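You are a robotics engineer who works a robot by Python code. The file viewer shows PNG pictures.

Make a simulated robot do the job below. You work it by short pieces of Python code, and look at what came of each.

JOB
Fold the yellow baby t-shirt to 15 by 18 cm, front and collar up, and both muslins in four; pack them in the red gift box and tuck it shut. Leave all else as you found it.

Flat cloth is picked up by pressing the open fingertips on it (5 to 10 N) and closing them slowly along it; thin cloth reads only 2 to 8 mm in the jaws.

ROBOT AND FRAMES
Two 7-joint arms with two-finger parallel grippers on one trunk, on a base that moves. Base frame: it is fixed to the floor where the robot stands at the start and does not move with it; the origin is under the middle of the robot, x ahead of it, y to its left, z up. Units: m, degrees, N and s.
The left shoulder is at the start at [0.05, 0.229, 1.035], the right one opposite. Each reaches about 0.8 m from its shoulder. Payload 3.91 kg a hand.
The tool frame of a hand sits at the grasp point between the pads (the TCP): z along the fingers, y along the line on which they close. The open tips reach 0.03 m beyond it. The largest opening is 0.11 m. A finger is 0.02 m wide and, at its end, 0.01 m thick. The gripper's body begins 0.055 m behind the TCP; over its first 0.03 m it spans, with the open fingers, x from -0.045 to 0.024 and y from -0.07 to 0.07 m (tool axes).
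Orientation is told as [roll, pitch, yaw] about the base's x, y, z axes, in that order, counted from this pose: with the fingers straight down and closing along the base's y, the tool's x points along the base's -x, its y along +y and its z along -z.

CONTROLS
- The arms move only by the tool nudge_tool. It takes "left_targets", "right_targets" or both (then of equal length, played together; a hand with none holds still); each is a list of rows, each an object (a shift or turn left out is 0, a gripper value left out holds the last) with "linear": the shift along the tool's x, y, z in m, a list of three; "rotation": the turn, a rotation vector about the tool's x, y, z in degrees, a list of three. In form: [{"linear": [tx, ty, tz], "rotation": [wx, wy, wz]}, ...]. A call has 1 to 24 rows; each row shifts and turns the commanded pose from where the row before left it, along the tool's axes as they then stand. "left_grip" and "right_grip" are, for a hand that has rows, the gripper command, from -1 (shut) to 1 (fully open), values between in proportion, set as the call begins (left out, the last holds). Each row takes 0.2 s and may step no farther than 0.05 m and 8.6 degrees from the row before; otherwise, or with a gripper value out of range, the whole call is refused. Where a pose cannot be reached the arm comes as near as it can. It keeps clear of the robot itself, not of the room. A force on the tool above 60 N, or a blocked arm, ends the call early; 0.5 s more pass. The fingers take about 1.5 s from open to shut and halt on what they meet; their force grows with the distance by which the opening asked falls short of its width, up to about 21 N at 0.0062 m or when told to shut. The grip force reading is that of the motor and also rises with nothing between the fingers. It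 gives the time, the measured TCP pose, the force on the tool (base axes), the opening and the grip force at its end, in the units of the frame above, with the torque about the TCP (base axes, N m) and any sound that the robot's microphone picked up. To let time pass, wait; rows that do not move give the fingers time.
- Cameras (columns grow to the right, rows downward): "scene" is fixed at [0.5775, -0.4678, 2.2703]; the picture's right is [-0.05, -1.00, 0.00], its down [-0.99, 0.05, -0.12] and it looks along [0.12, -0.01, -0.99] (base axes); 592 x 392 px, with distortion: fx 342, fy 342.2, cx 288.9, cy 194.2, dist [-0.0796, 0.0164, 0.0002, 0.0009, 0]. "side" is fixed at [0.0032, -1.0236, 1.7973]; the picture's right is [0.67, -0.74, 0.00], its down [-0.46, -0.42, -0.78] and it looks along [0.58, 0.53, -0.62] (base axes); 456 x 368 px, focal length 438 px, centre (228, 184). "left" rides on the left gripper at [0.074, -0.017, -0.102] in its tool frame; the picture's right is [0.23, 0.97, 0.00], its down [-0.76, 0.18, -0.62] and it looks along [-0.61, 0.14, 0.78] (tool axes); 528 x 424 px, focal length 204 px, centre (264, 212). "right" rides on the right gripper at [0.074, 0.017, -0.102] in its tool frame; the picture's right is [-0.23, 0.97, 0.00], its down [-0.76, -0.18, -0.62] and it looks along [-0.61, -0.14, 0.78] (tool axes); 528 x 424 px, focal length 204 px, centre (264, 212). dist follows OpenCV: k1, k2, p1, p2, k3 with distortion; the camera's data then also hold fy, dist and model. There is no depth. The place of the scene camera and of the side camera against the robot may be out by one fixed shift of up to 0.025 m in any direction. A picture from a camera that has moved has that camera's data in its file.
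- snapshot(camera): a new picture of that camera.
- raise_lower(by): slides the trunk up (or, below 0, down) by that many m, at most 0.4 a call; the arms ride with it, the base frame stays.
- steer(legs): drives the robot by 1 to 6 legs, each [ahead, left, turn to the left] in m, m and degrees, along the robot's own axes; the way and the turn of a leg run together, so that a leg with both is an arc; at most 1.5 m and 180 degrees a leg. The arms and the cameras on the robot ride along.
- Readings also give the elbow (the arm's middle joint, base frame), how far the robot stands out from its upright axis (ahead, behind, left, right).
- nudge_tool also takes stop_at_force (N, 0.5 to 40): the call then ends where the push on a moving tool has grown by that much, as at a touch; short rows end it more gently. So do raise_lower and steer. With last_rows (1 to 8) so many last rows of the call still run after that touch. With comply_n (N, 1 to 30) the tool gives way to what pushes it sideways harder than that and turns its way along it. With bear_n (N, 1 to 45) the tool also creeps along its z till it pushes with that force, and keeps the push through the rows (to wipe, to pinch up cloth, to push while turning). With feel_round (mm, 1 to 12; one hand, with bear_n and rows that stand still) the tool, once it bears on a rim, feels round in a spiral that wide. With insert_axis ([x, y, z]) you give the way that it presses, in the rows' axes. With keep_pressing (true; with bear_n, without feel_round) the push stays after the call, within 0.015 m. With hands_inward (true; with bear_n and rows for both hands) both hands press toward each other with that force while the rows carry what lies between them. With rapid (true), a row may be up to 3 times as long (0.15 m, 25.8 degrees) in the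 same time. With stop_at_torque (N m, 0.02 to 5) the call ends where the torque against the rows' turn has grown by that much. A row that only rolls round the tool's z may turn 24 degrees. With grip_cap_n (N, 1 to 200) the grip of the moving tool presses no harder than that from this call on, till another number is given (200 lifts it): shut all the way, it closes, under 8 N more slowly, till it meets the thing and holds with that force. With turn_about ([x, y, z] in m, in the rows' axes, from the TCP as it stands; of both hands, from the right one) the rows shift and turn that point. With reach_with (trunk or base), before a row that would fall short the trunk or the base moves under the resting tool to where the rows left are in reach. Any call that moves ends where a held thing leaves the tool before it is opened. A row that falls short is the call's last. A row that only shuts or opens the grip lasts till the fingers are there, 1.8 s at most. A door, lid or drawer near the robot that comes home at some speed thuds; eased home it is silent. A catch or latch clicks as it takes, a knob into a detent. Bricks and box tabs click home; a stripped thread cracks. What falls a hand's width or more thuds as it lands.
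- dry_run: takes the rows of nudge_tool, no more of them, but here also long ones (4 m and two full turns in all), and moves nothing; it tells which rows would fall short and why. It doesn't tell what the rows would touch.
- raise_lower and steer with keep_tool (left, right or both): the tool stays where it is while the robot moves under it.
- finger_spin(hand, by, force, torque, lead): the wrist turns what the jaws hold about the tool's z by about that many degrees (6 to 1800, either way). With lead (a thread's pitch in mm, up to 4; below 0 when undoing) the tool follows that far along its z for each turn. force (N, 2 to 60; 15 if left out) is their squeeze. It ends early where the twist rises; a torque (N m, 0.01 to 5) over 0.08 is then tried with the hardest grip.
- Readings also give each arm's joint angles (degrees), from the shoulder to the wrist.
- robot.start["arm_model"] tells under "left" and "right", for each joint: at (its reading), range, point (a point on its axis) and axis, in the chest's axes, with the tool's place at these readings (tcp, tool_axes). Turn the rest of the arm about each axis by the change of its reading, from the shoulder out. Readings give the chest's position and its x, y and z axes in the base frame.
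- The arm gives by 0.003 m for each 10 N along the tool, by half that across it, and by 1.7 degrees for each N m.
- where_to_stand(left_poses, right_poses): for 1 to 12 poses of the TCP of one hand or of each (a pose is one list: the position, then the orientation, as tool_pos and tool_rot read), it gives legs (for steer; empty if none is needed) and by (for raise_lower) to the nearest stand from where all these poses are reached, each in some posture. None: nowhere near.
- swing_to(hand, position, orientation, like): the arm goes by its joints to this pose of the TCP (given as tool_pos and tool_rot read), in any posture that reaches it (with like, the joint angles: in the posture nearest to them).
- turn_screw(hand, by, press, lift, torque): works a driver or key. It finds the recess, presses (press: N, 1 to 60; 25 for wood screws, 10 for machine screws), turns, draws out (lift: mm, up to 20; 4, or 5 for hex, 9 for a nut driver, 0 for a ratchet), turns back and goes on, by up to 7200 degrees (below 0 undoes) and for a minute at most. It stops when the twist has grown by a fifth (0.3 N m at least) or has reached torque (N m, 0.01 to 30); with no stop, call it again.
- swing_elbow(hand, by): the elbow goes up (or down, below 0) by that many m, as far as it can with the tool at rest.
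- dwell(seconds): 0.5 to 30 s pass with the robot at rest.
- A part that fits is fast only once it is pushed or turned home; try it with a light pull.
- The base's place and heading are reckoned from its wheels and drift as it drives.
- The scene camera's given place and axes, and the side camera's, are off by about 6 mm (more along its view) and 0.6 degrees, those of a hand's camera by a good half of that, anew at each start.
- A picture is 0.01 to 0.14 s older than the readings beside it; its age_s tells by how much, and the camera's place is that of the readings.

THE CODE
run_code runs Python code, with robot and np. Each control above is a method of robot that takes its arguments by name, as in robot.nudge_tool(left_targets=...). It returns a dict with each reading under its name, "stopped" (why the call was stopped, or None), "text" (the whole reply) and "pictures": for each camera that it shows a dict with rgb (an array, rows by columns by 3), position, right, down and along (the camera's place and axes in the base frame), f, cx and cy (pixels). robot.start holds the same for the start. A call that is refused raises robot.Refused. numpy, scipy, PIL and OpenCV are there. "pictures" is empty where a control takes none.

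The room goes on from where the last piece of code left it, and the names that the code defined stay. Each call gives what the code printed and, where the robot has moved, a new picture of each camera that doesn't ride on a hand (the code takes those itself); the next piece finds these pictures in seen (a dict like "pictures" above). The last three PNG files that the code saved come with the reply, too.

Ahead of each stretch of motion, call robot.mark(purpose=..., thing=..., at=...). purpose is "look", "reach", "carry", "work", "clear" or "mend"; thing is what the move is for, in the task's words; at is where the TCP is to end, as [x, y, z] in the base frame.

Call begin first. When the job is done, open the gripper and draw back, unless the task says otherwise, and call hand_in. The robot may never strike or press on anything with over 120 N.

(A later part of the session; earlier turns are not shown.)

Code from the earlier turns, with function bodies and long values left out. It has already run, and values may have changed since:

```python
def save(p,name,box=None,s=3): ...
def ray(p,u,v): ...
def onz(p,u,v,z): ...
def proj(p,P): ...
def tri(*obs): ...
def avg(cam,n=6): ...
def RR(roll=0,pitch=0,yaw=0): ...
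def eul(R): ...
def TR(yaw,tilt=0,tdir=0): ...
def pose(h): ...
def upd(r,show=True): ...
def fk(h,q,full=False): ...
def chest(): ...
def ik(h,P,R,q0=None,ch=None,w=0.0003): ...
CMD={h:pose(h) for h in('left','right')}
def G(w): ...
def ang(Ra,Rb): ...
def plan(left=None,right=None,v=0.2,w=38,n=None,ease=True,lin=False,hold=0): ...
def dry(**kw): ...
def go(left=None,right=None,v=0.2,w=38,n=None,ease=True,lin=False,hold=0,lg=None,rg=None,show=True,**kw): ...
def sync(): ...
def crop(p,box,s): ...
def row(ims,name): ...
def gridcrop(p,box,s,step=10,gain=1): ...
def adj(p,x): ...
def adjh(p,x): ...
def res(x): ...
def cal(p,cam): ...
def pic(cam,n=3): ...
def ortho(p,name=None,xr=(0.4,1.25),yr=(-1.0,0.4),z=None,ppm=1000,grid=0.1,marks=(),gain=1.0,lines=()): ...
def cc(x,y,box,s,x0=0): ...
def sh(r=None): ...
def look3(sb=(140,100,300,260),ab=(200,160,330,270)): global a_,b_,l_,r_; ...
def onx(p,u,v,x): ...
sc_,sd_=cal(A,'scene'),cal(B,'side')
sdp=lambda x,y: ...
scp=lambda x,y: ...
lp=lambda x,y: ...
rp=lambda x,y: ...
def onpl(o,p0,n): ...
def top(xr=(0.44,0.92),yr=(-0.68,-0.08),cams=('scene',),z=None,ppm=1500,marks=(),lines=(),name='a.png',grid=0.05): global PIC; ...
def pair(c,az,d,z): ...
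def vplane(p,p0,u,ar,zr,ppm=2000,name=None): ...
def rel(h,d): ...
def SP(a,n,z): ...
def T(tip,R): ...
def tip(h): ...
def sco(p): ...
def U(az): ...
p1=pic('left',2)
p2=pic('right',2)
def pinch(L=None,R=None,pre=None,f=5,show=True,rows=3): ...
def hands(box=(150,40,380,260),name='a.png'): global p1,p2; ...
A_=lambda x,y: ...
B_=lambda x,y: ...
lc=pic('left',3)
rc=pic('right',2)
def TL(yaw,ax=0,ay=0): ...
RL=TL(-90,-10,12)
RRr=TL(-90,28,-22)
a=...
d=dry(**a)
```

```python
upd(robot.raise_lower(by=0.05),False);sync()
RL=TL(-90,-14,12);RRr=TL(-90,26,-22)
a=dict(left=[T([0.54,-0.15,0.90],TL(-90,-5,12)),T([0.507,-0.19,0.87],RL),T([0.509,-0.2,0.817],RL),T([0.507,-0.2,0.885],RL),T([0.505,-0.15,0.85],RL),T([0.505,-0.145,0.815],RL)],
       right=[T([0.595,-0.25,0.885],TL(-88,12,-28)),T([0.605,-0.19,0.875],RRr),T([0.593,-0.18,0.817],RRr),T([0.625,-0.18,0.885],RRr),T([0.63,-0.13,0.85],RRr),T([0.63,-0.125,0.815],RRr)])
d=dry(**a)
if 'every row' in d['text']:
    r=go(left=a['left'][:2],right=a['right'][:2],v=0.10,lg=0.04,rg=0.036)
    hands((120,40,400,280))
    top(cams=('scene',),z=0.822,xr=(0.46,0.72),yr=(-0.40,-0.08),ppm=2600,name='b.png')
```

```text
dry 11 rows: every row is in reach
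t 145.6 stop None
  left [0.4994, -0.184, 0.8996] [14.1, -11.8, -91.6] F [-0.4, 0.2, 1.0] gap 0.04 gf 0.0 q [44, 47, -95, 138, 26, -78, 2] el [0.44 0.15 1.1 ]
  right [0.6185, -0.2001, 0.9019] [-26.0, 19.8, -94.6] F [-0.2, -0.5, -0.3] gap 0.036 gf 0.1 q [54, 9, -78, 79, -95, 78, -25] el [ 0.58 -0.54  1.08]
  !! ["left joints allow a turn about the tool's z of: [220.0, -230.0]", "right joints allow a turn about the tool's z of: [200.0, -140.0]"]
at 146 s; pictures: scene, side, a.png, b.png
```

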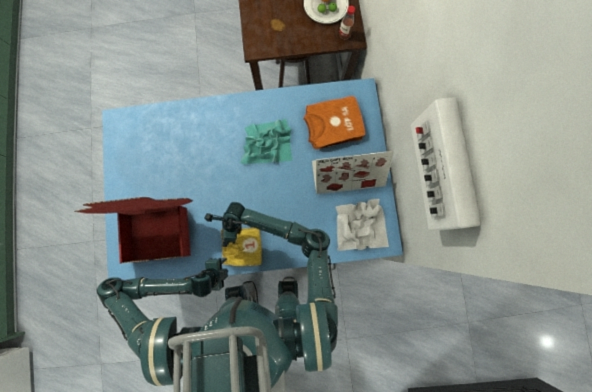

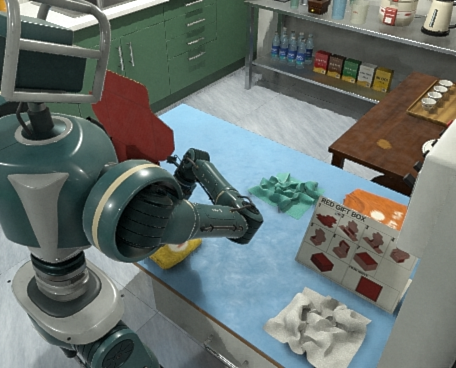

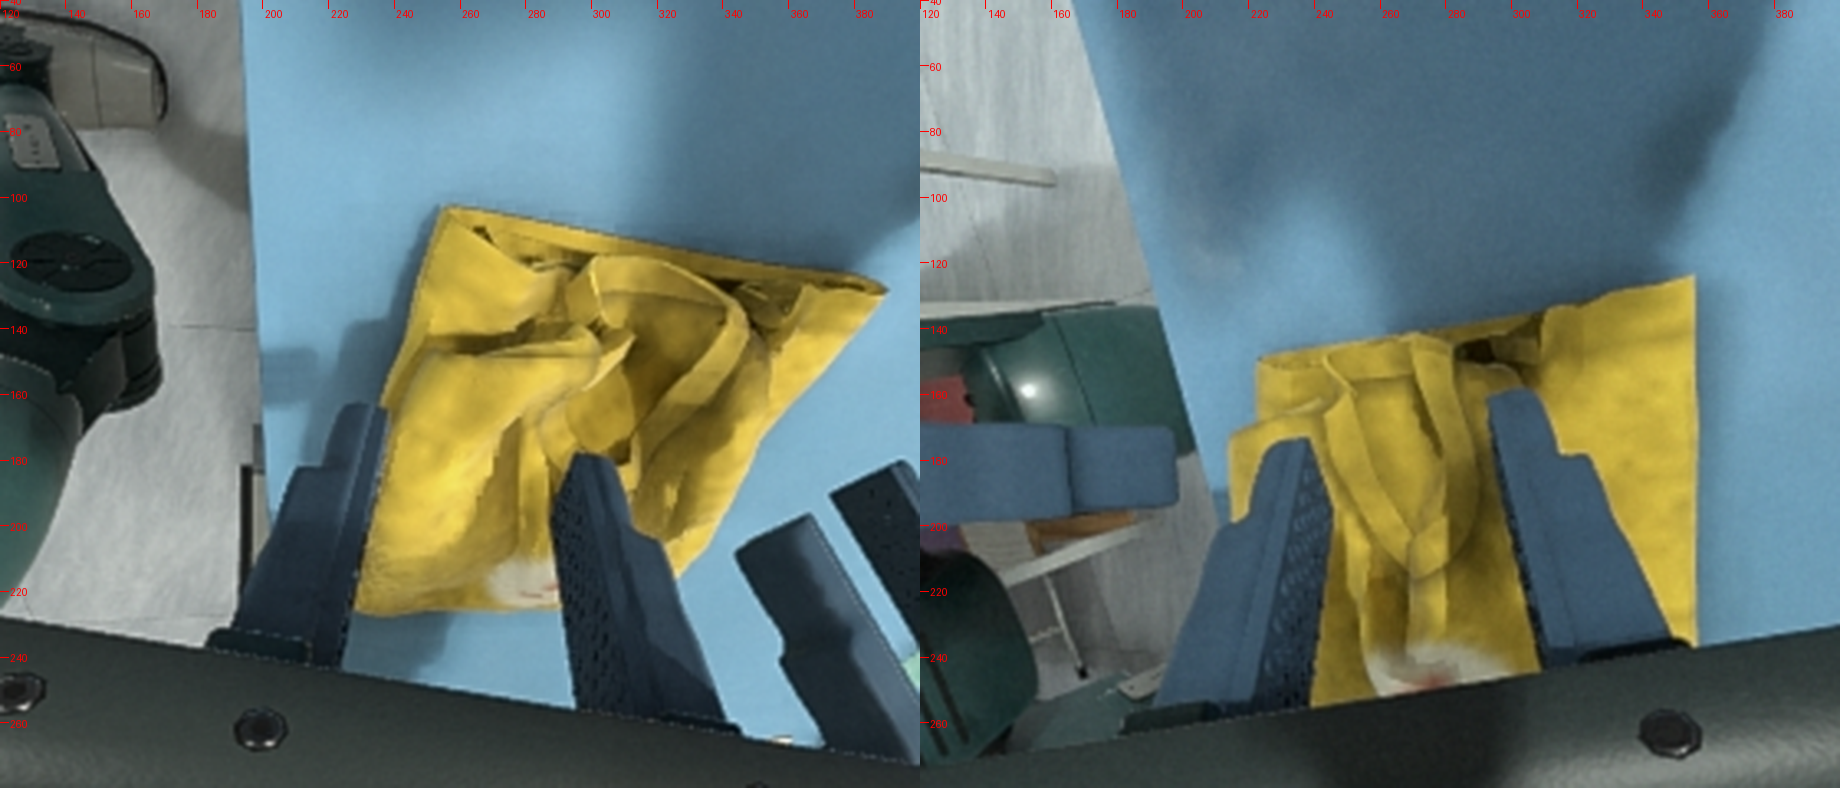

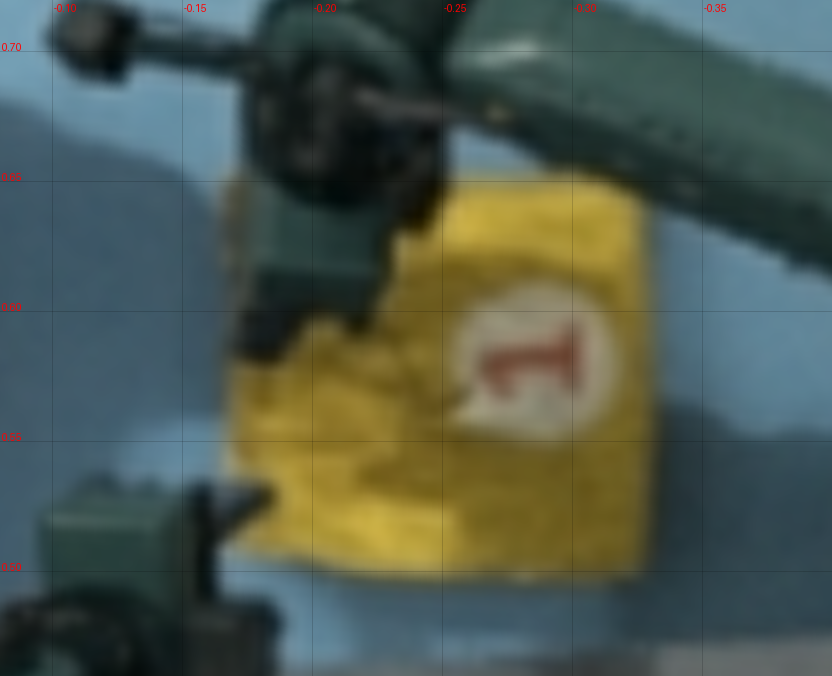

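```python
s_=920/280
A_=lambda x,y:(p1,*cc(x,y,(120,40),s_));B_=lambda x,y:(p2,*cc(x,y,(120,40),s_,920));C_=lambda x,y:(lc,*cc(x,y,(170,110),5))
for n,o in {'hem near':[A_(440,206),B_(1258,358),C_(90,203)],'hem far':[A_(888,293),B_(1695,275),C_(735,358)],'near corner':[A_(428,352),B_(1230,432),C_(72,395)],'far tip':[A_(728,296),B_(1405,338),C_(422,333)],'far tip root':[A_(748,318),B_(1452,346),C_(472,362)],'far ridge':[A_(770,352),B_(1515,370),C_(525,400)]}.items(): print(n,tri(*o),tri(o[0],o[2])[0])
```

```text
hem near (array([ 0.5073, -0.1681,  0.8014]), [0.0006, 0.0006, 0.0006]) [ 0.5072 -0.1693  0.7998]
hem far (array([ 0.6548, -0.166 ,  0.8092]), [0.0021, 0.0025, 0.0006]) [ 0.6559 -0.1685  0.807 ]
near corner (array([ 0.5086, -0.1939,  0.8287]), [0.004, 0.0044, 0.0049]) [ 0.5078 -0.201   0.8235]
far tip (array([ 0.5829, -0.1672,  0.826 ]), [0.0013, 0.0011, 0.0018]) [ 0.5828 -0.1662  0.8265]
far tip root (array([ 0.5952, -0.1726,  0.8243]), [0.0017, 0.0007, 0.0013]) [ 0.595  -0.1729  0.8243]
far ridge (array([ 0.6108, -0.182 ,  0.8224]), [0.0029, 0.0023, 0.0022]) [ 0.6093 -0.182   0.8239]
at 146 s; pictures: none, as the robot has not moved
```

```python
RL=TL(-90,-10,10);RRr=TL(-90,24,-20)
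a=dict(left=[T([0.512,-0.208,0.818],RL)],right=[T([0.597,-0.181,0.819],RRr)])
d=dry(**a)
if 'every row' in d['text']:
    go(**a,v=0.07,show=False);hands((150,60,380,270),'a.png')
    r=go(left=[CMD['left'][0]],right=[CMD['right'][0]],n=1,lg=0,rg=0);hands((150,60,380,270),'b.png')
```

```text
dry 2 rows: every row is in reach
t 148.4 stop None
  left [0.5072, -0.203, 0.8468] [9.9, -9.8, -90.8] F [0.1, 0.0, 1.0] gap 0.0047 gf 20.8 q [42, 40, -96, 126, 28, -75, 0] el [0.46 0.13 1.08]
  right [0.6086, -0.1905, 0.8443] [-23.8, 18.6, -93.9] F [-0.1, -0.4, -0.2] gap 0.0036 gf 20.8 q [50, 6, -82, 72, -100, 73, -28] el [ 0.56 -0.52  1.07]
  !! ["left joints allow a turn about the tool's z of: [220.0, -220.0]", "right joints allow a turn about the tool's z of: [200.0, -140.0]"]
at 148 s; pictures: scene, side, a.png, b.png
```

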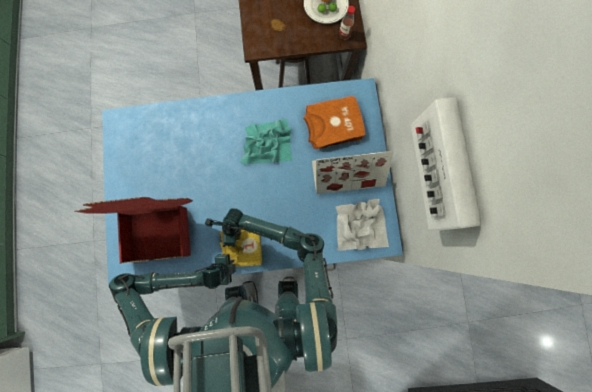

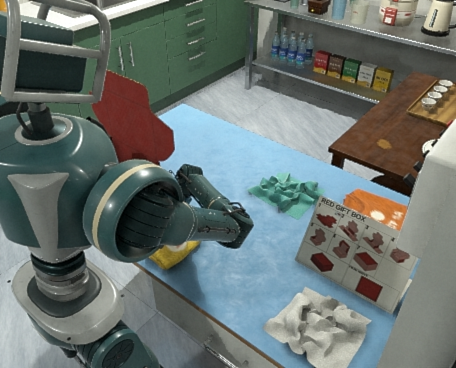

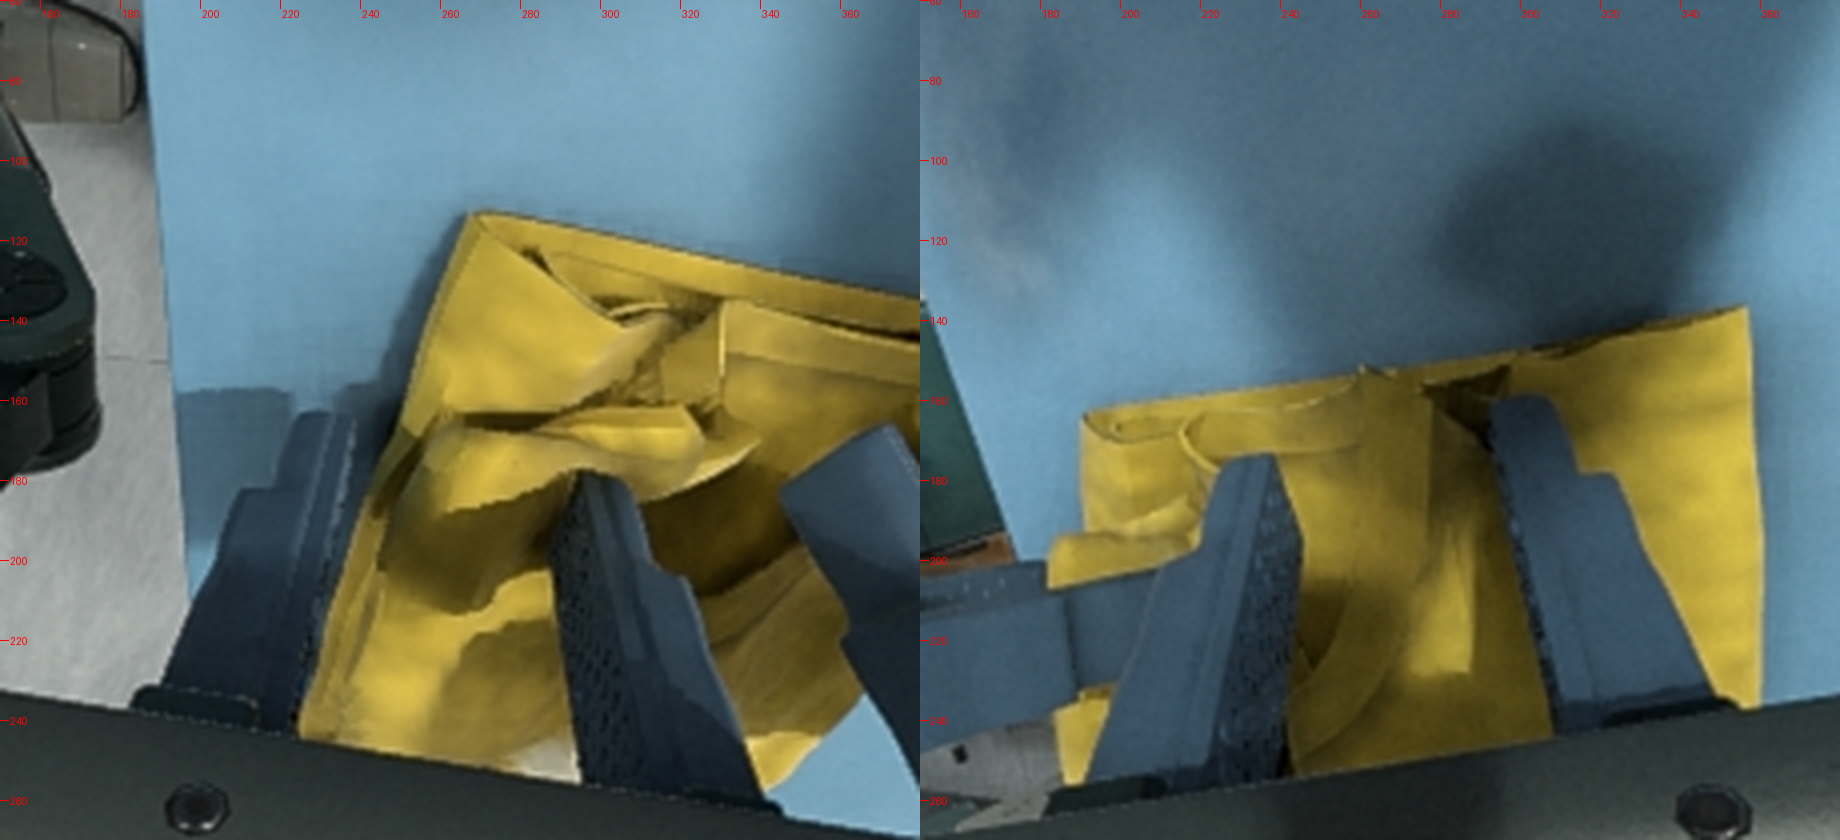

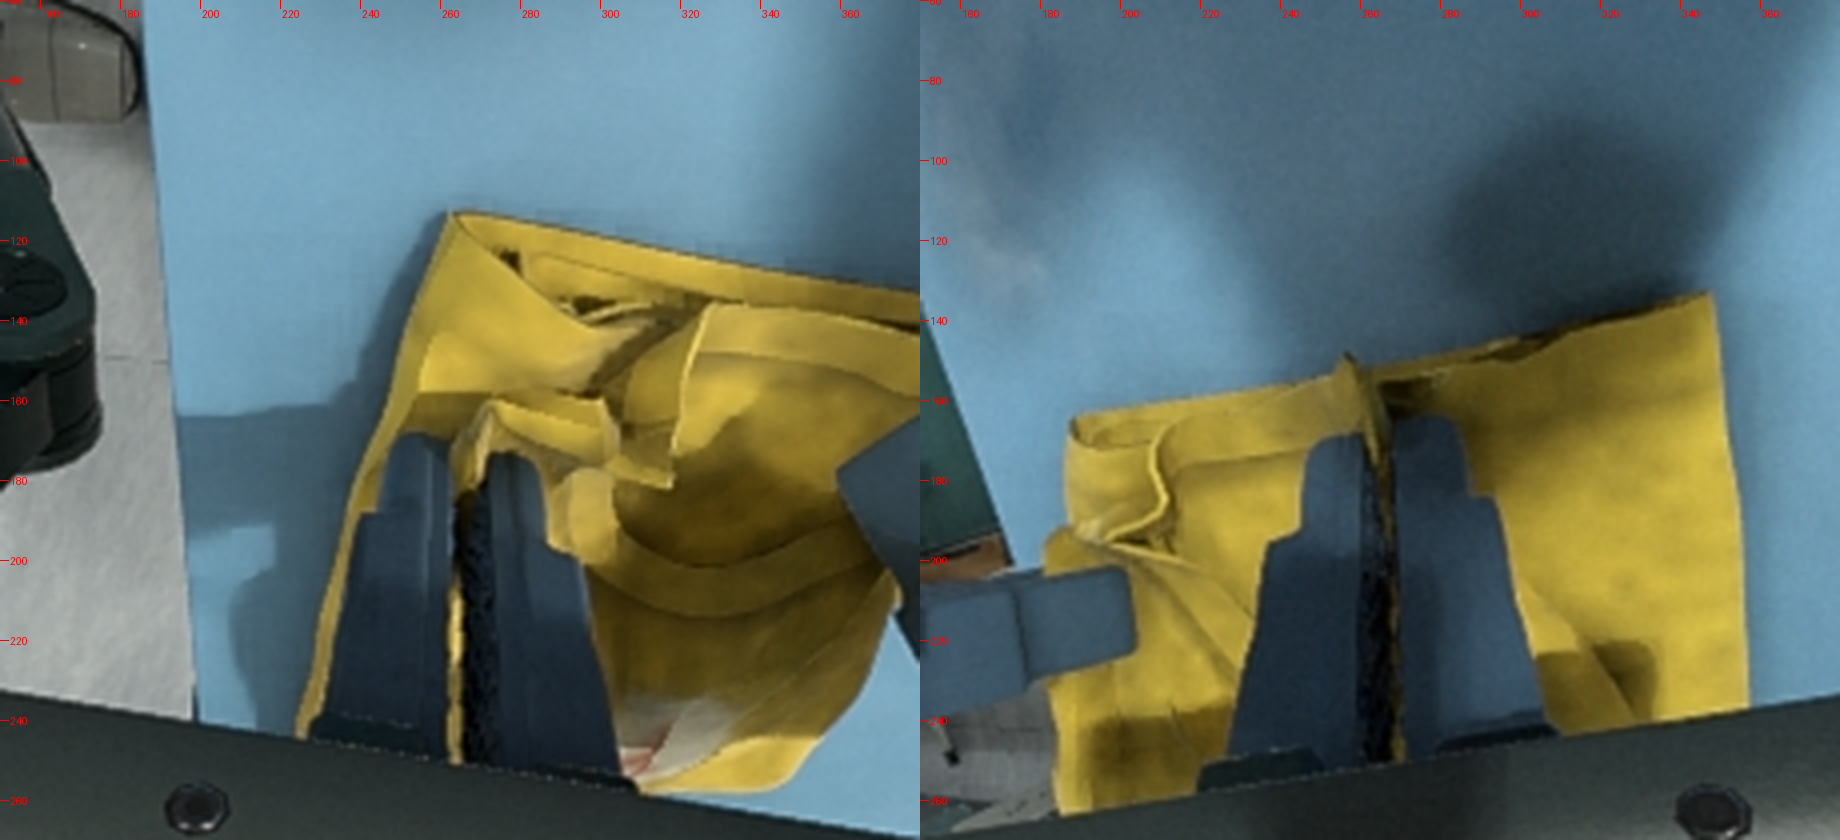

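```python
robot.mark(purpose='work',thing='yellow baby t-shirt',at=[0.505,-0.16,0.845])
RL=TL(-90,-14,10)
a=dict(left=[T([0.512,-0.212,0.86],RL),T([0.513,-0.212,0.90],RL)],right=[T([0.612,-0.188,0.865],RRr),T([0.628,-0.194,0.91],RRr)])
d=dry(**a)
if 'every row' in d['text']:
    r=go(**a,v=0.07);hands((130,40,430,290),'a.png')
    top(cams=('scene','side'),z=0.812,xr=(0.46,0.72),yr=(-0.40,-0.08),ppm=2600,name='b.png')
```

```text
dry 4 rows: every row is in reach
t 150.5 stop None
  left [0.5066, -0.207, 0.9286] [14.1, -9.6, -91.3] F [1.9, -0.2, 0.8] gap 0.0047 gf 21.6 q [47, 39, -92, 139, 32, -88, 5] el [0.47 0.12 1.09]
  right [0.6389, -0.2031, 0.9364] [-24.3, 18.5, -94.2] F [-2.2, -0.5, -0.7] gap 0.004 gf 21.3 q [58, 9, -76, 79, -93, 82, -23] el [ 0.59 -0.54  1.11]
  !! ["left joints allow a turn about the tool's z of: [230.0, -210.0]", "right joints allow a turn about the tool's z of: [190.0, -150.0]"]
at 151 s; pictures: scene, side, a.png, b.png
```

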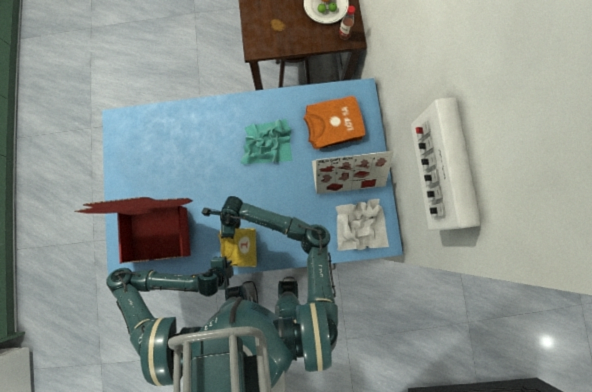

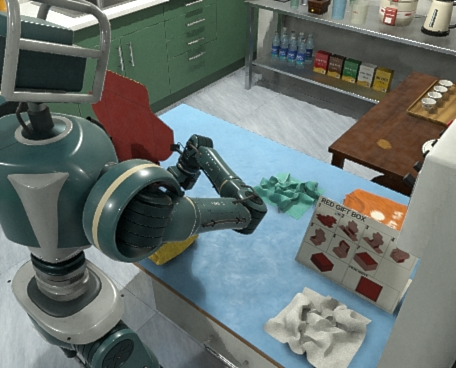

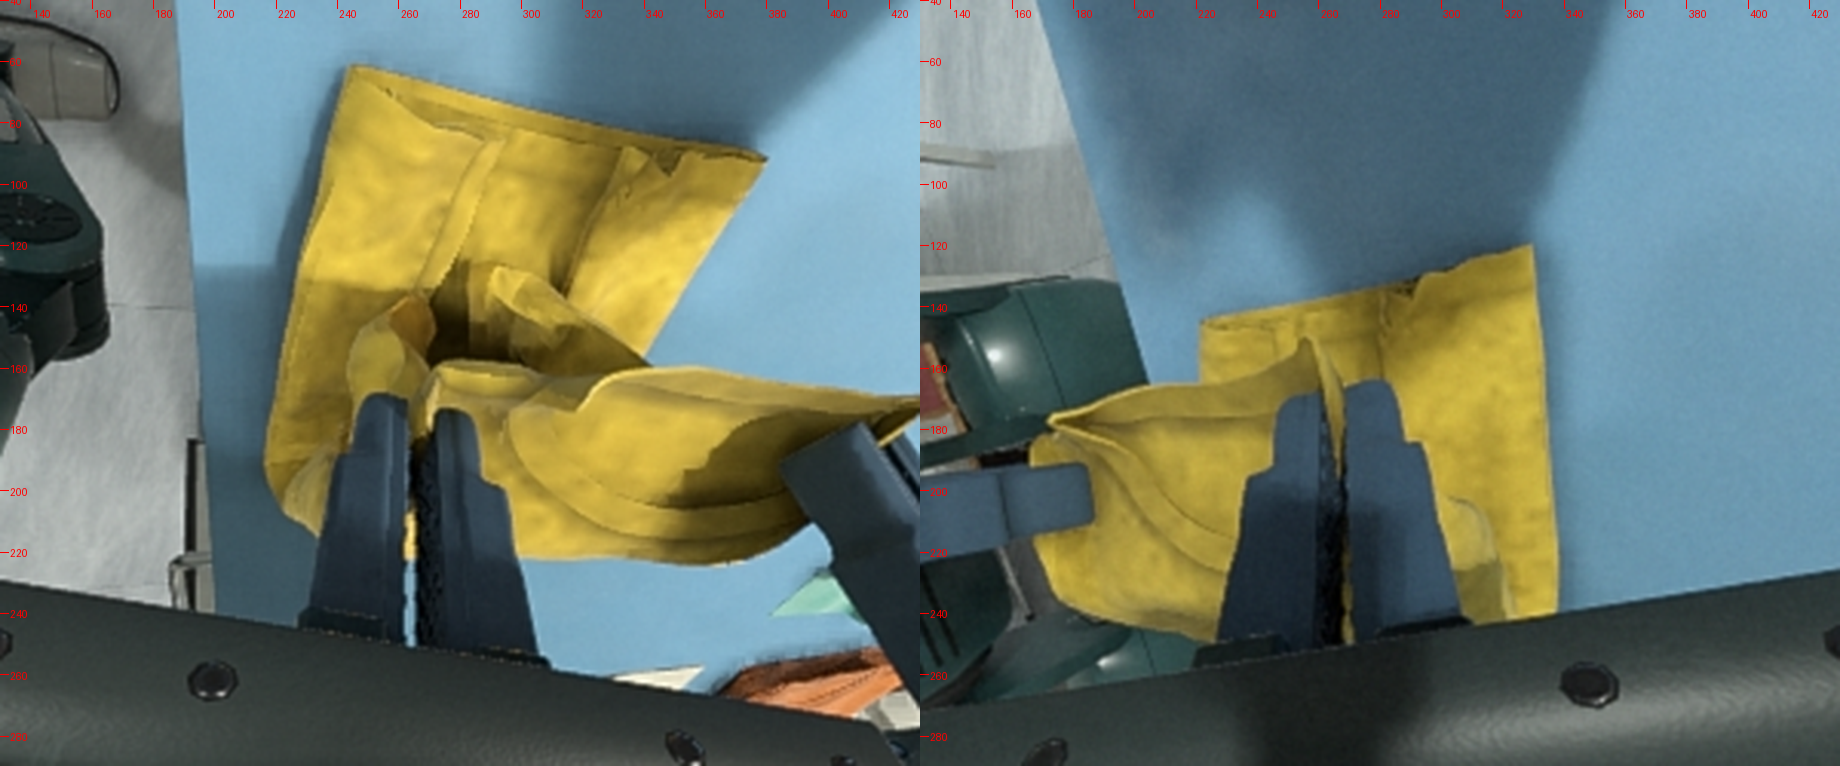

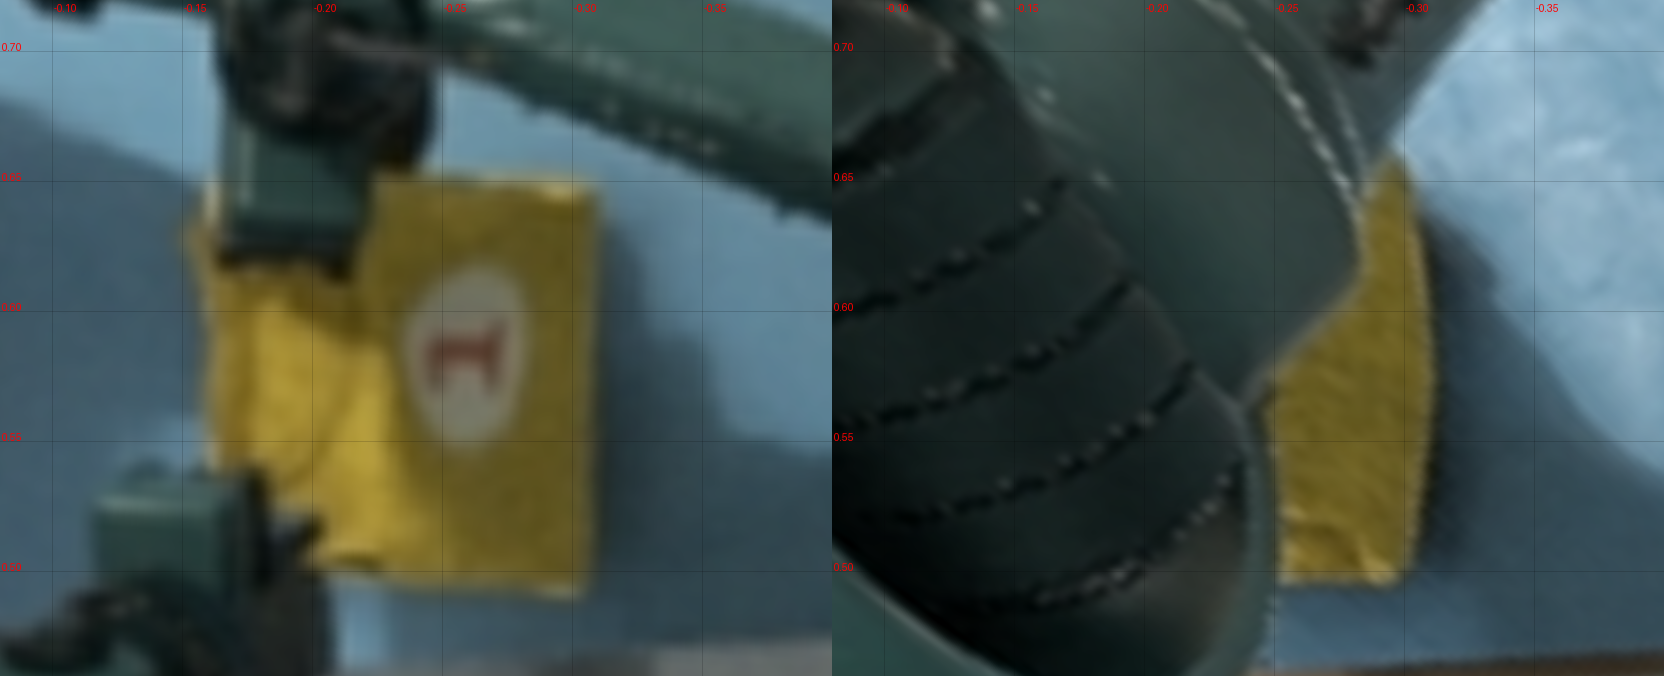

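```python
s_=920/300
A_=lambda x,y:(p1,*cc(x,y,(130,40),s_));B_=lambda x,y:(p2,*cc(x,y,(130,40),s_,920))
print(tri(A_(349,65),B_(1200,322)),tri(A_(768,157),B_(1533,243)))
print('fold near',onz(*A_(268,470),0.81))
for z in (0.82,0.84): print(onz(*A_(415,297),z),onz(*A_(492,266),z))
print(tip('left'),tip('right'))
```

```text
(array([ 0.5051, -0.1676,  0.8013]), [0.0005, 0.0005]) (array([ 0.6515, -0.1623,  0.8056]), [0.0013, 0.0013])
fold near [ 0.4940311  -0.32003701  0.81      ]
[ 0.53565796 -0.22357945  0.82      ] [ 0.55923745 -0.2088581   0.82      ]
[ 0.52861201 -0.21251058  0.84      ] [ 0.54972833 -0.19932706  0.84      ]
[ 0.51379648 -0.21201689  0.8999113 ] [ 0.62722312 -0.19354337  0.91047084]
at 151 s; pictures: none, as the robot has not moved
```

```python
RL2=TL(-90,-18,10);RR2=TL(-90,30,-22)
a=dict(left=[T([0.516,-0.178,0.872],RL),T([0.517,-0.160,0.84],RL2),T([0.517,-0.158,0.82],RL2)],right=[T([0.628,-0.157,0.878],RRr),T([0.629,-0.137,0.84],RR2),T([0.629,-0.134,0.816],RR2)])
d=dry(**a)
if 'every row' in d['text']:
    r=go(**a,v=0.06);hands((130,40,430,290),'a.png')
    top(cams=('scene','side'),z=0.815,xr=(0.46,0.72),yr=(-0.38,-0.06),ppm=2600,name='b.png')
```

```text
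dry 4 rows: every row is in reach
t 153.3 stop None
  left [0.5076, -0.1525, 0.8477] [18.2, -9.8, -91.4] F [0.9, -0.1, 1.0] gap 0.0047 gf 20.8 q [38, 51, -97, 131, 15, -69, 1] el [0.42 0.17 1.1 ]
  right [0.6439, -0.1442, 0.8399] [-30.1, 18.9, -95.3] F [-1.3, -0.6, -0.1] gap 0.0036 gf 21.3 q [53, -10, -79, 42, -92, 77, -43] el [ 0.56 -0.43  1.09]
  !! ["left joints allow a turn about the tool's z of: [210.0, -240.0]", "right joints allow a turn about the tool's z of: [210.0, -130.0]"]
at 153 s; pictures: scene, side, a.png, b.png
```

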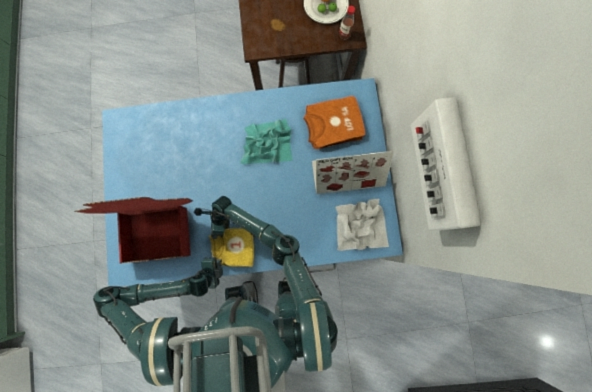

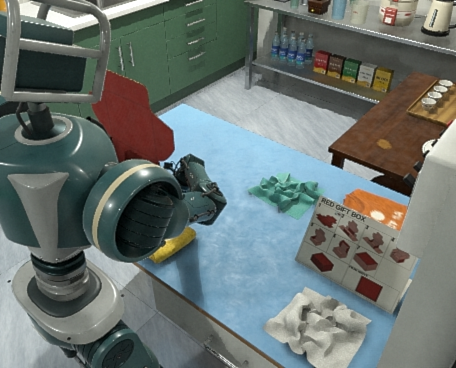

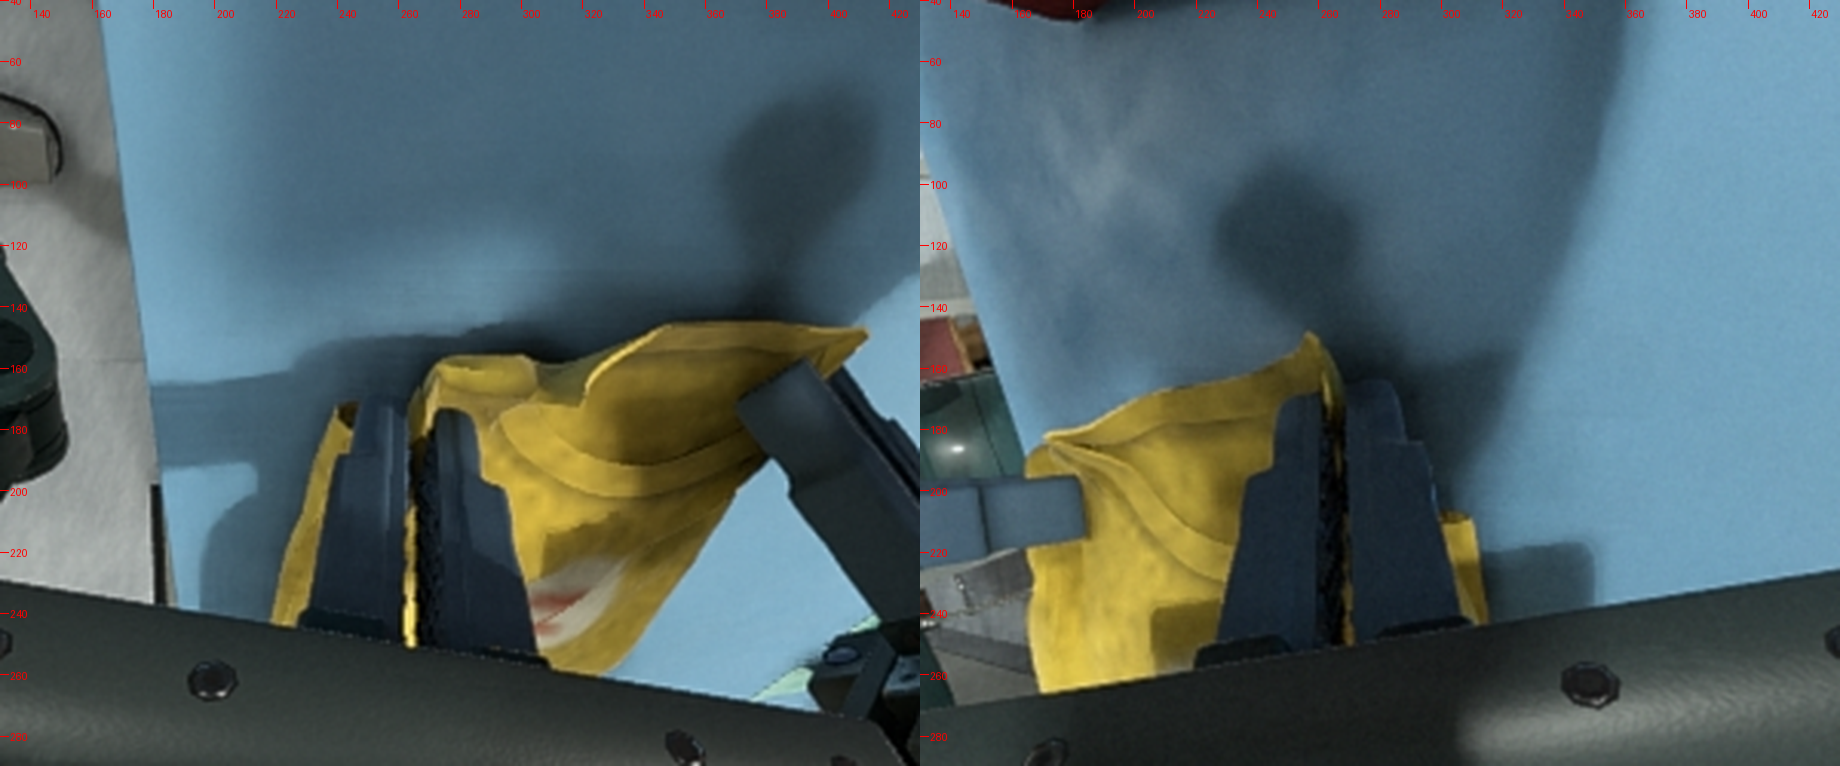

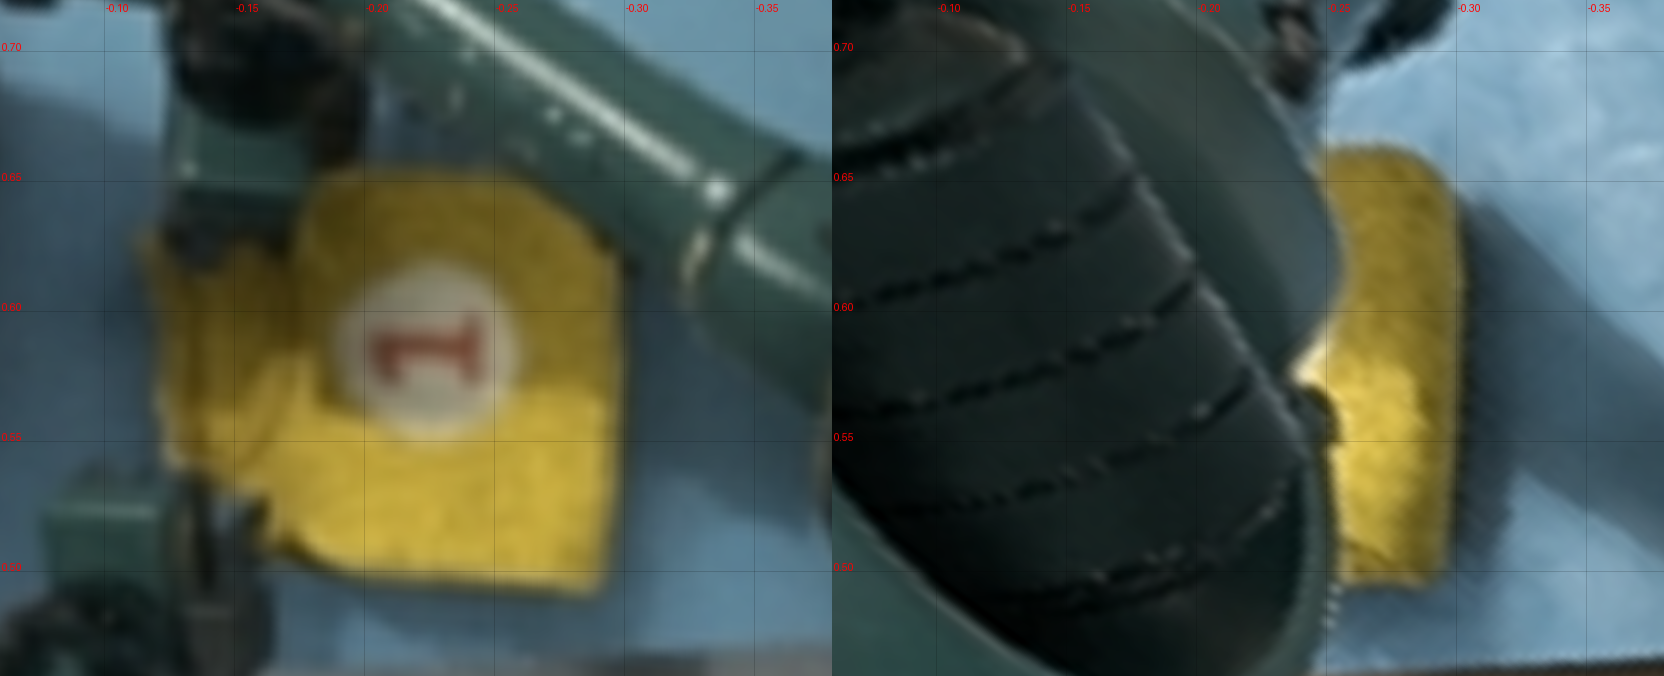

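```python
robot.mark(purpose='clear',thing='yellow baby t-shirt',at=[0.52,-0.15,0.93])
Pl,Rl=CMD['left'];Pr,Rr_=CMD['right']
go(left=[Pl],right=[Pr],n=1,hold=1,lg=0.016,rg=0.016,show=False)
robot.mark(purpose='reach',thing='green muslin',at=[0.92,-0.265,0.83])
a=dict(left=[(Pl+[-0.014,0.003,0.016],Rl),(Pl+[0.0,0.0,0.08],TL(-85,-5,8)),([0.64,-0.19,1.03],TR(-50,10,-15)),([0.80,-0.24,1.03],TR(-12,25,-12))],
       right=[(Pr+[0.018,-0.004,0.016],Rr_),(Pr+[0.05,-0.07,0.08],TL(-80,15,-18)),([0.76,-0.38,1.02],TR(-40,15,40)),([0.83,-0.47,1.03],TR(0,25,3))])
d=dry(**a)
if 'every row' in d['text']:
    r=go(**a,v=0.16,w=40)
    top(cams=('scene',),z=0.818,xr=(0.46,0.72),yr=(-0.38,-0.06),ppm=2600,name='b.png')
    top(cams=('left','right'),z=0.805,xr=(0.84,1.16),yr=(-0.56,-0.20),ppm=2400,name='a.png')
```

```text
dry 17 rows: every row is in reach
t 158.0 stop None
  left [0.8003, -0.2402, 1.0294] [0.3, -24.8, -12.0] F [-0.8, -0.4, 0.6] gap 0.0158 gf 0.2 q [66, 18, -69, 91, 47, -86, 49] el [0.57 0.03 1.15]
  right [0.8293, -0.4708, 1.0297] [1.4, -25.1, -0.1] F [0.3, 0.6, -0.8] gap 0.0158 gf 0.1 q [79, 44, -86, 97, -119, 72, -120] el [ 0.56 -0.71  1.22]
  !! ["left joints allow a turn about the tool's z of: [240.0, -170.0]", "right joints allow a turn about the tool's z of: [330.0, -50.0]"]
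at 158 s; pictures: scene, side, b.png, a.png
```

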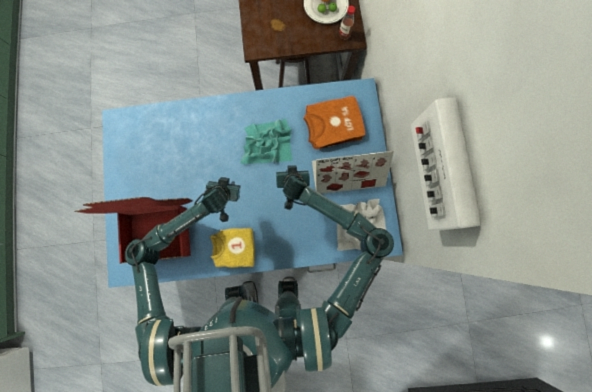

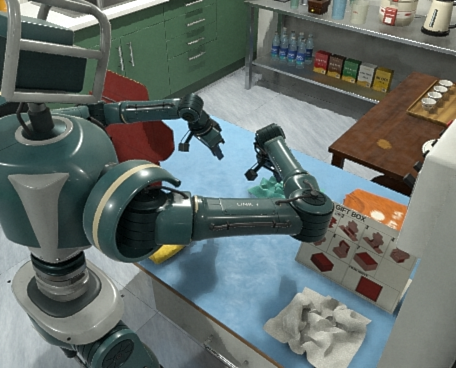

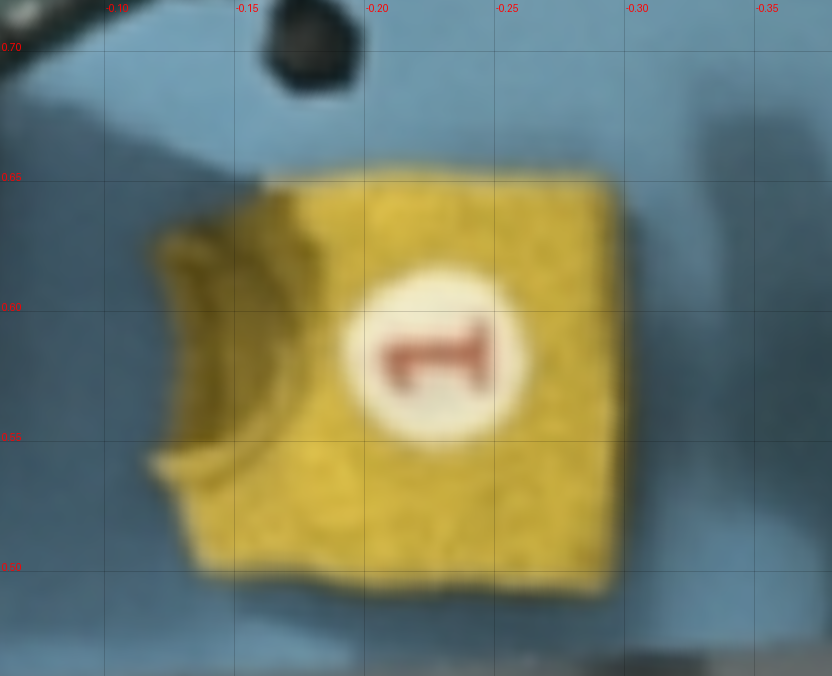

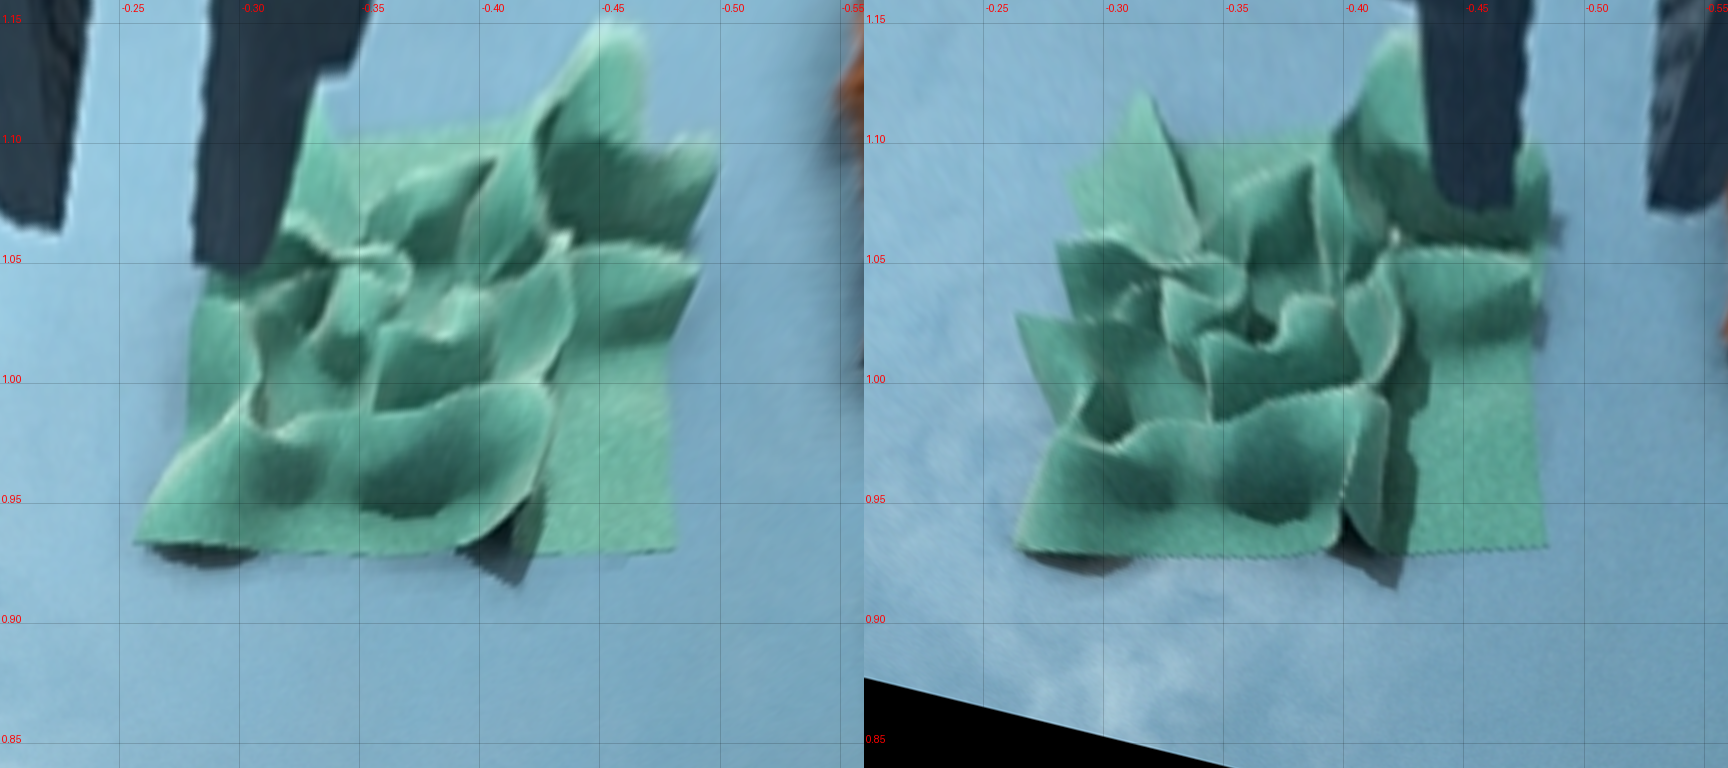

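```python
print('card top-left',tri((sc_,60+1029/4,60+401/4),(sd_,270+352/7,170+177/7)))
upd(robot.raise_lower(by=-0.08),False);sync()
RL=TR(-12,35,-12);RRr=TR(-12,33,-12)
a=dict(left=[T([0.925,-0.262,0.86],RL),T([0.951,-0.269,0.812],RL)],right=[T([0.925,-0.472,0.86],RRr),T([0.950,-0.479,0.812],RRr)])
d=dry(**a);print(ik('left',*a['left'][-1]),ik('right',*a['right'][-1]))
```

```text
card top-left (array([ 0.8846, -0.5715,  0.9842]), [0.0011, 0.0011])
dry 6 rows: every row is in reach
(array([ 64.,  -3., -73.,  37.,  42., -49.,  32.]), 0.0, 0.0, array([ 0.58, -0.08,  1.05])) (array([  70.,   25.,  -90.,   60., -133.,   56., -115.]), 0.0, 0.0, array([ 0.6 , -0.62,  1.09]))
at 159 s; pictures: scene, side
```

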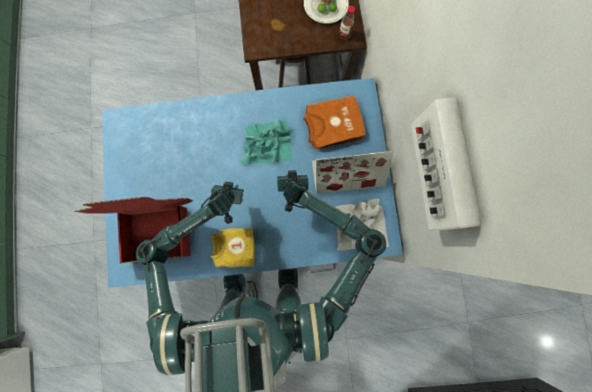

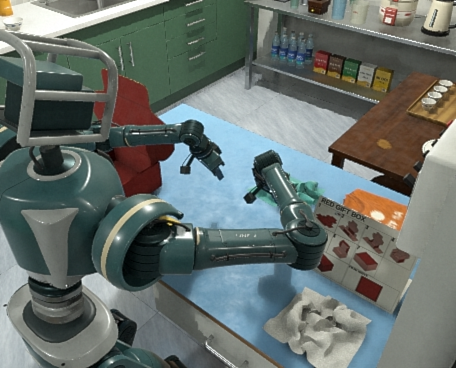

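```python
a=dict(left=[T([0.925,-0.262,0.86],RL),T([0.948,-0.269,0.811],RL)],right=[T([0.925,-0.472,0.86],RRr),T([0.947,-0.478,0.811],RRr)])
go(**a,v=0.13,lg=0.036,rg=0.036,show=False);hands((150,60,380,270),'a.png')
pinch(L=U(-102)*0.008,R=U(78)*0.008,f=6);hands((150,60,380,270),'b.png');print(tip('left'),tip('right'))
```

```text
t 164.0 stop None
  left [0.9321, -0.2744, 0.8315] [-0.2, -35.2, -11.8] F [-1.9, -0.1, 5.1] gap 0.0018 gf 21.3 q [62, -5, -70, 35, 39, -48, 32] el [ 0.58 -0.1   1.05]
  right [0.9365, -0.468, 0.8323] [0.5, -33.3, -12.2] F [-0.5, -0.1, 5.3] gap 0.0018 gf 20.4 q [69, 23, -90, 58, -133, 55, -115] el [ 0.6  -0.61  1.08]
  !! ["left joints allow a turn about the tool's z of: [210.0, -160.0]", "right joints allow a turn about the tool's z of: [310.0, -60.0]"]
[ 0.94900601 -0.27803883  0.8069858 ] [ 0.95265342 -0.47122465  0.80722673]
at 164 s; pictures: scene, side, a.png, b.png
```

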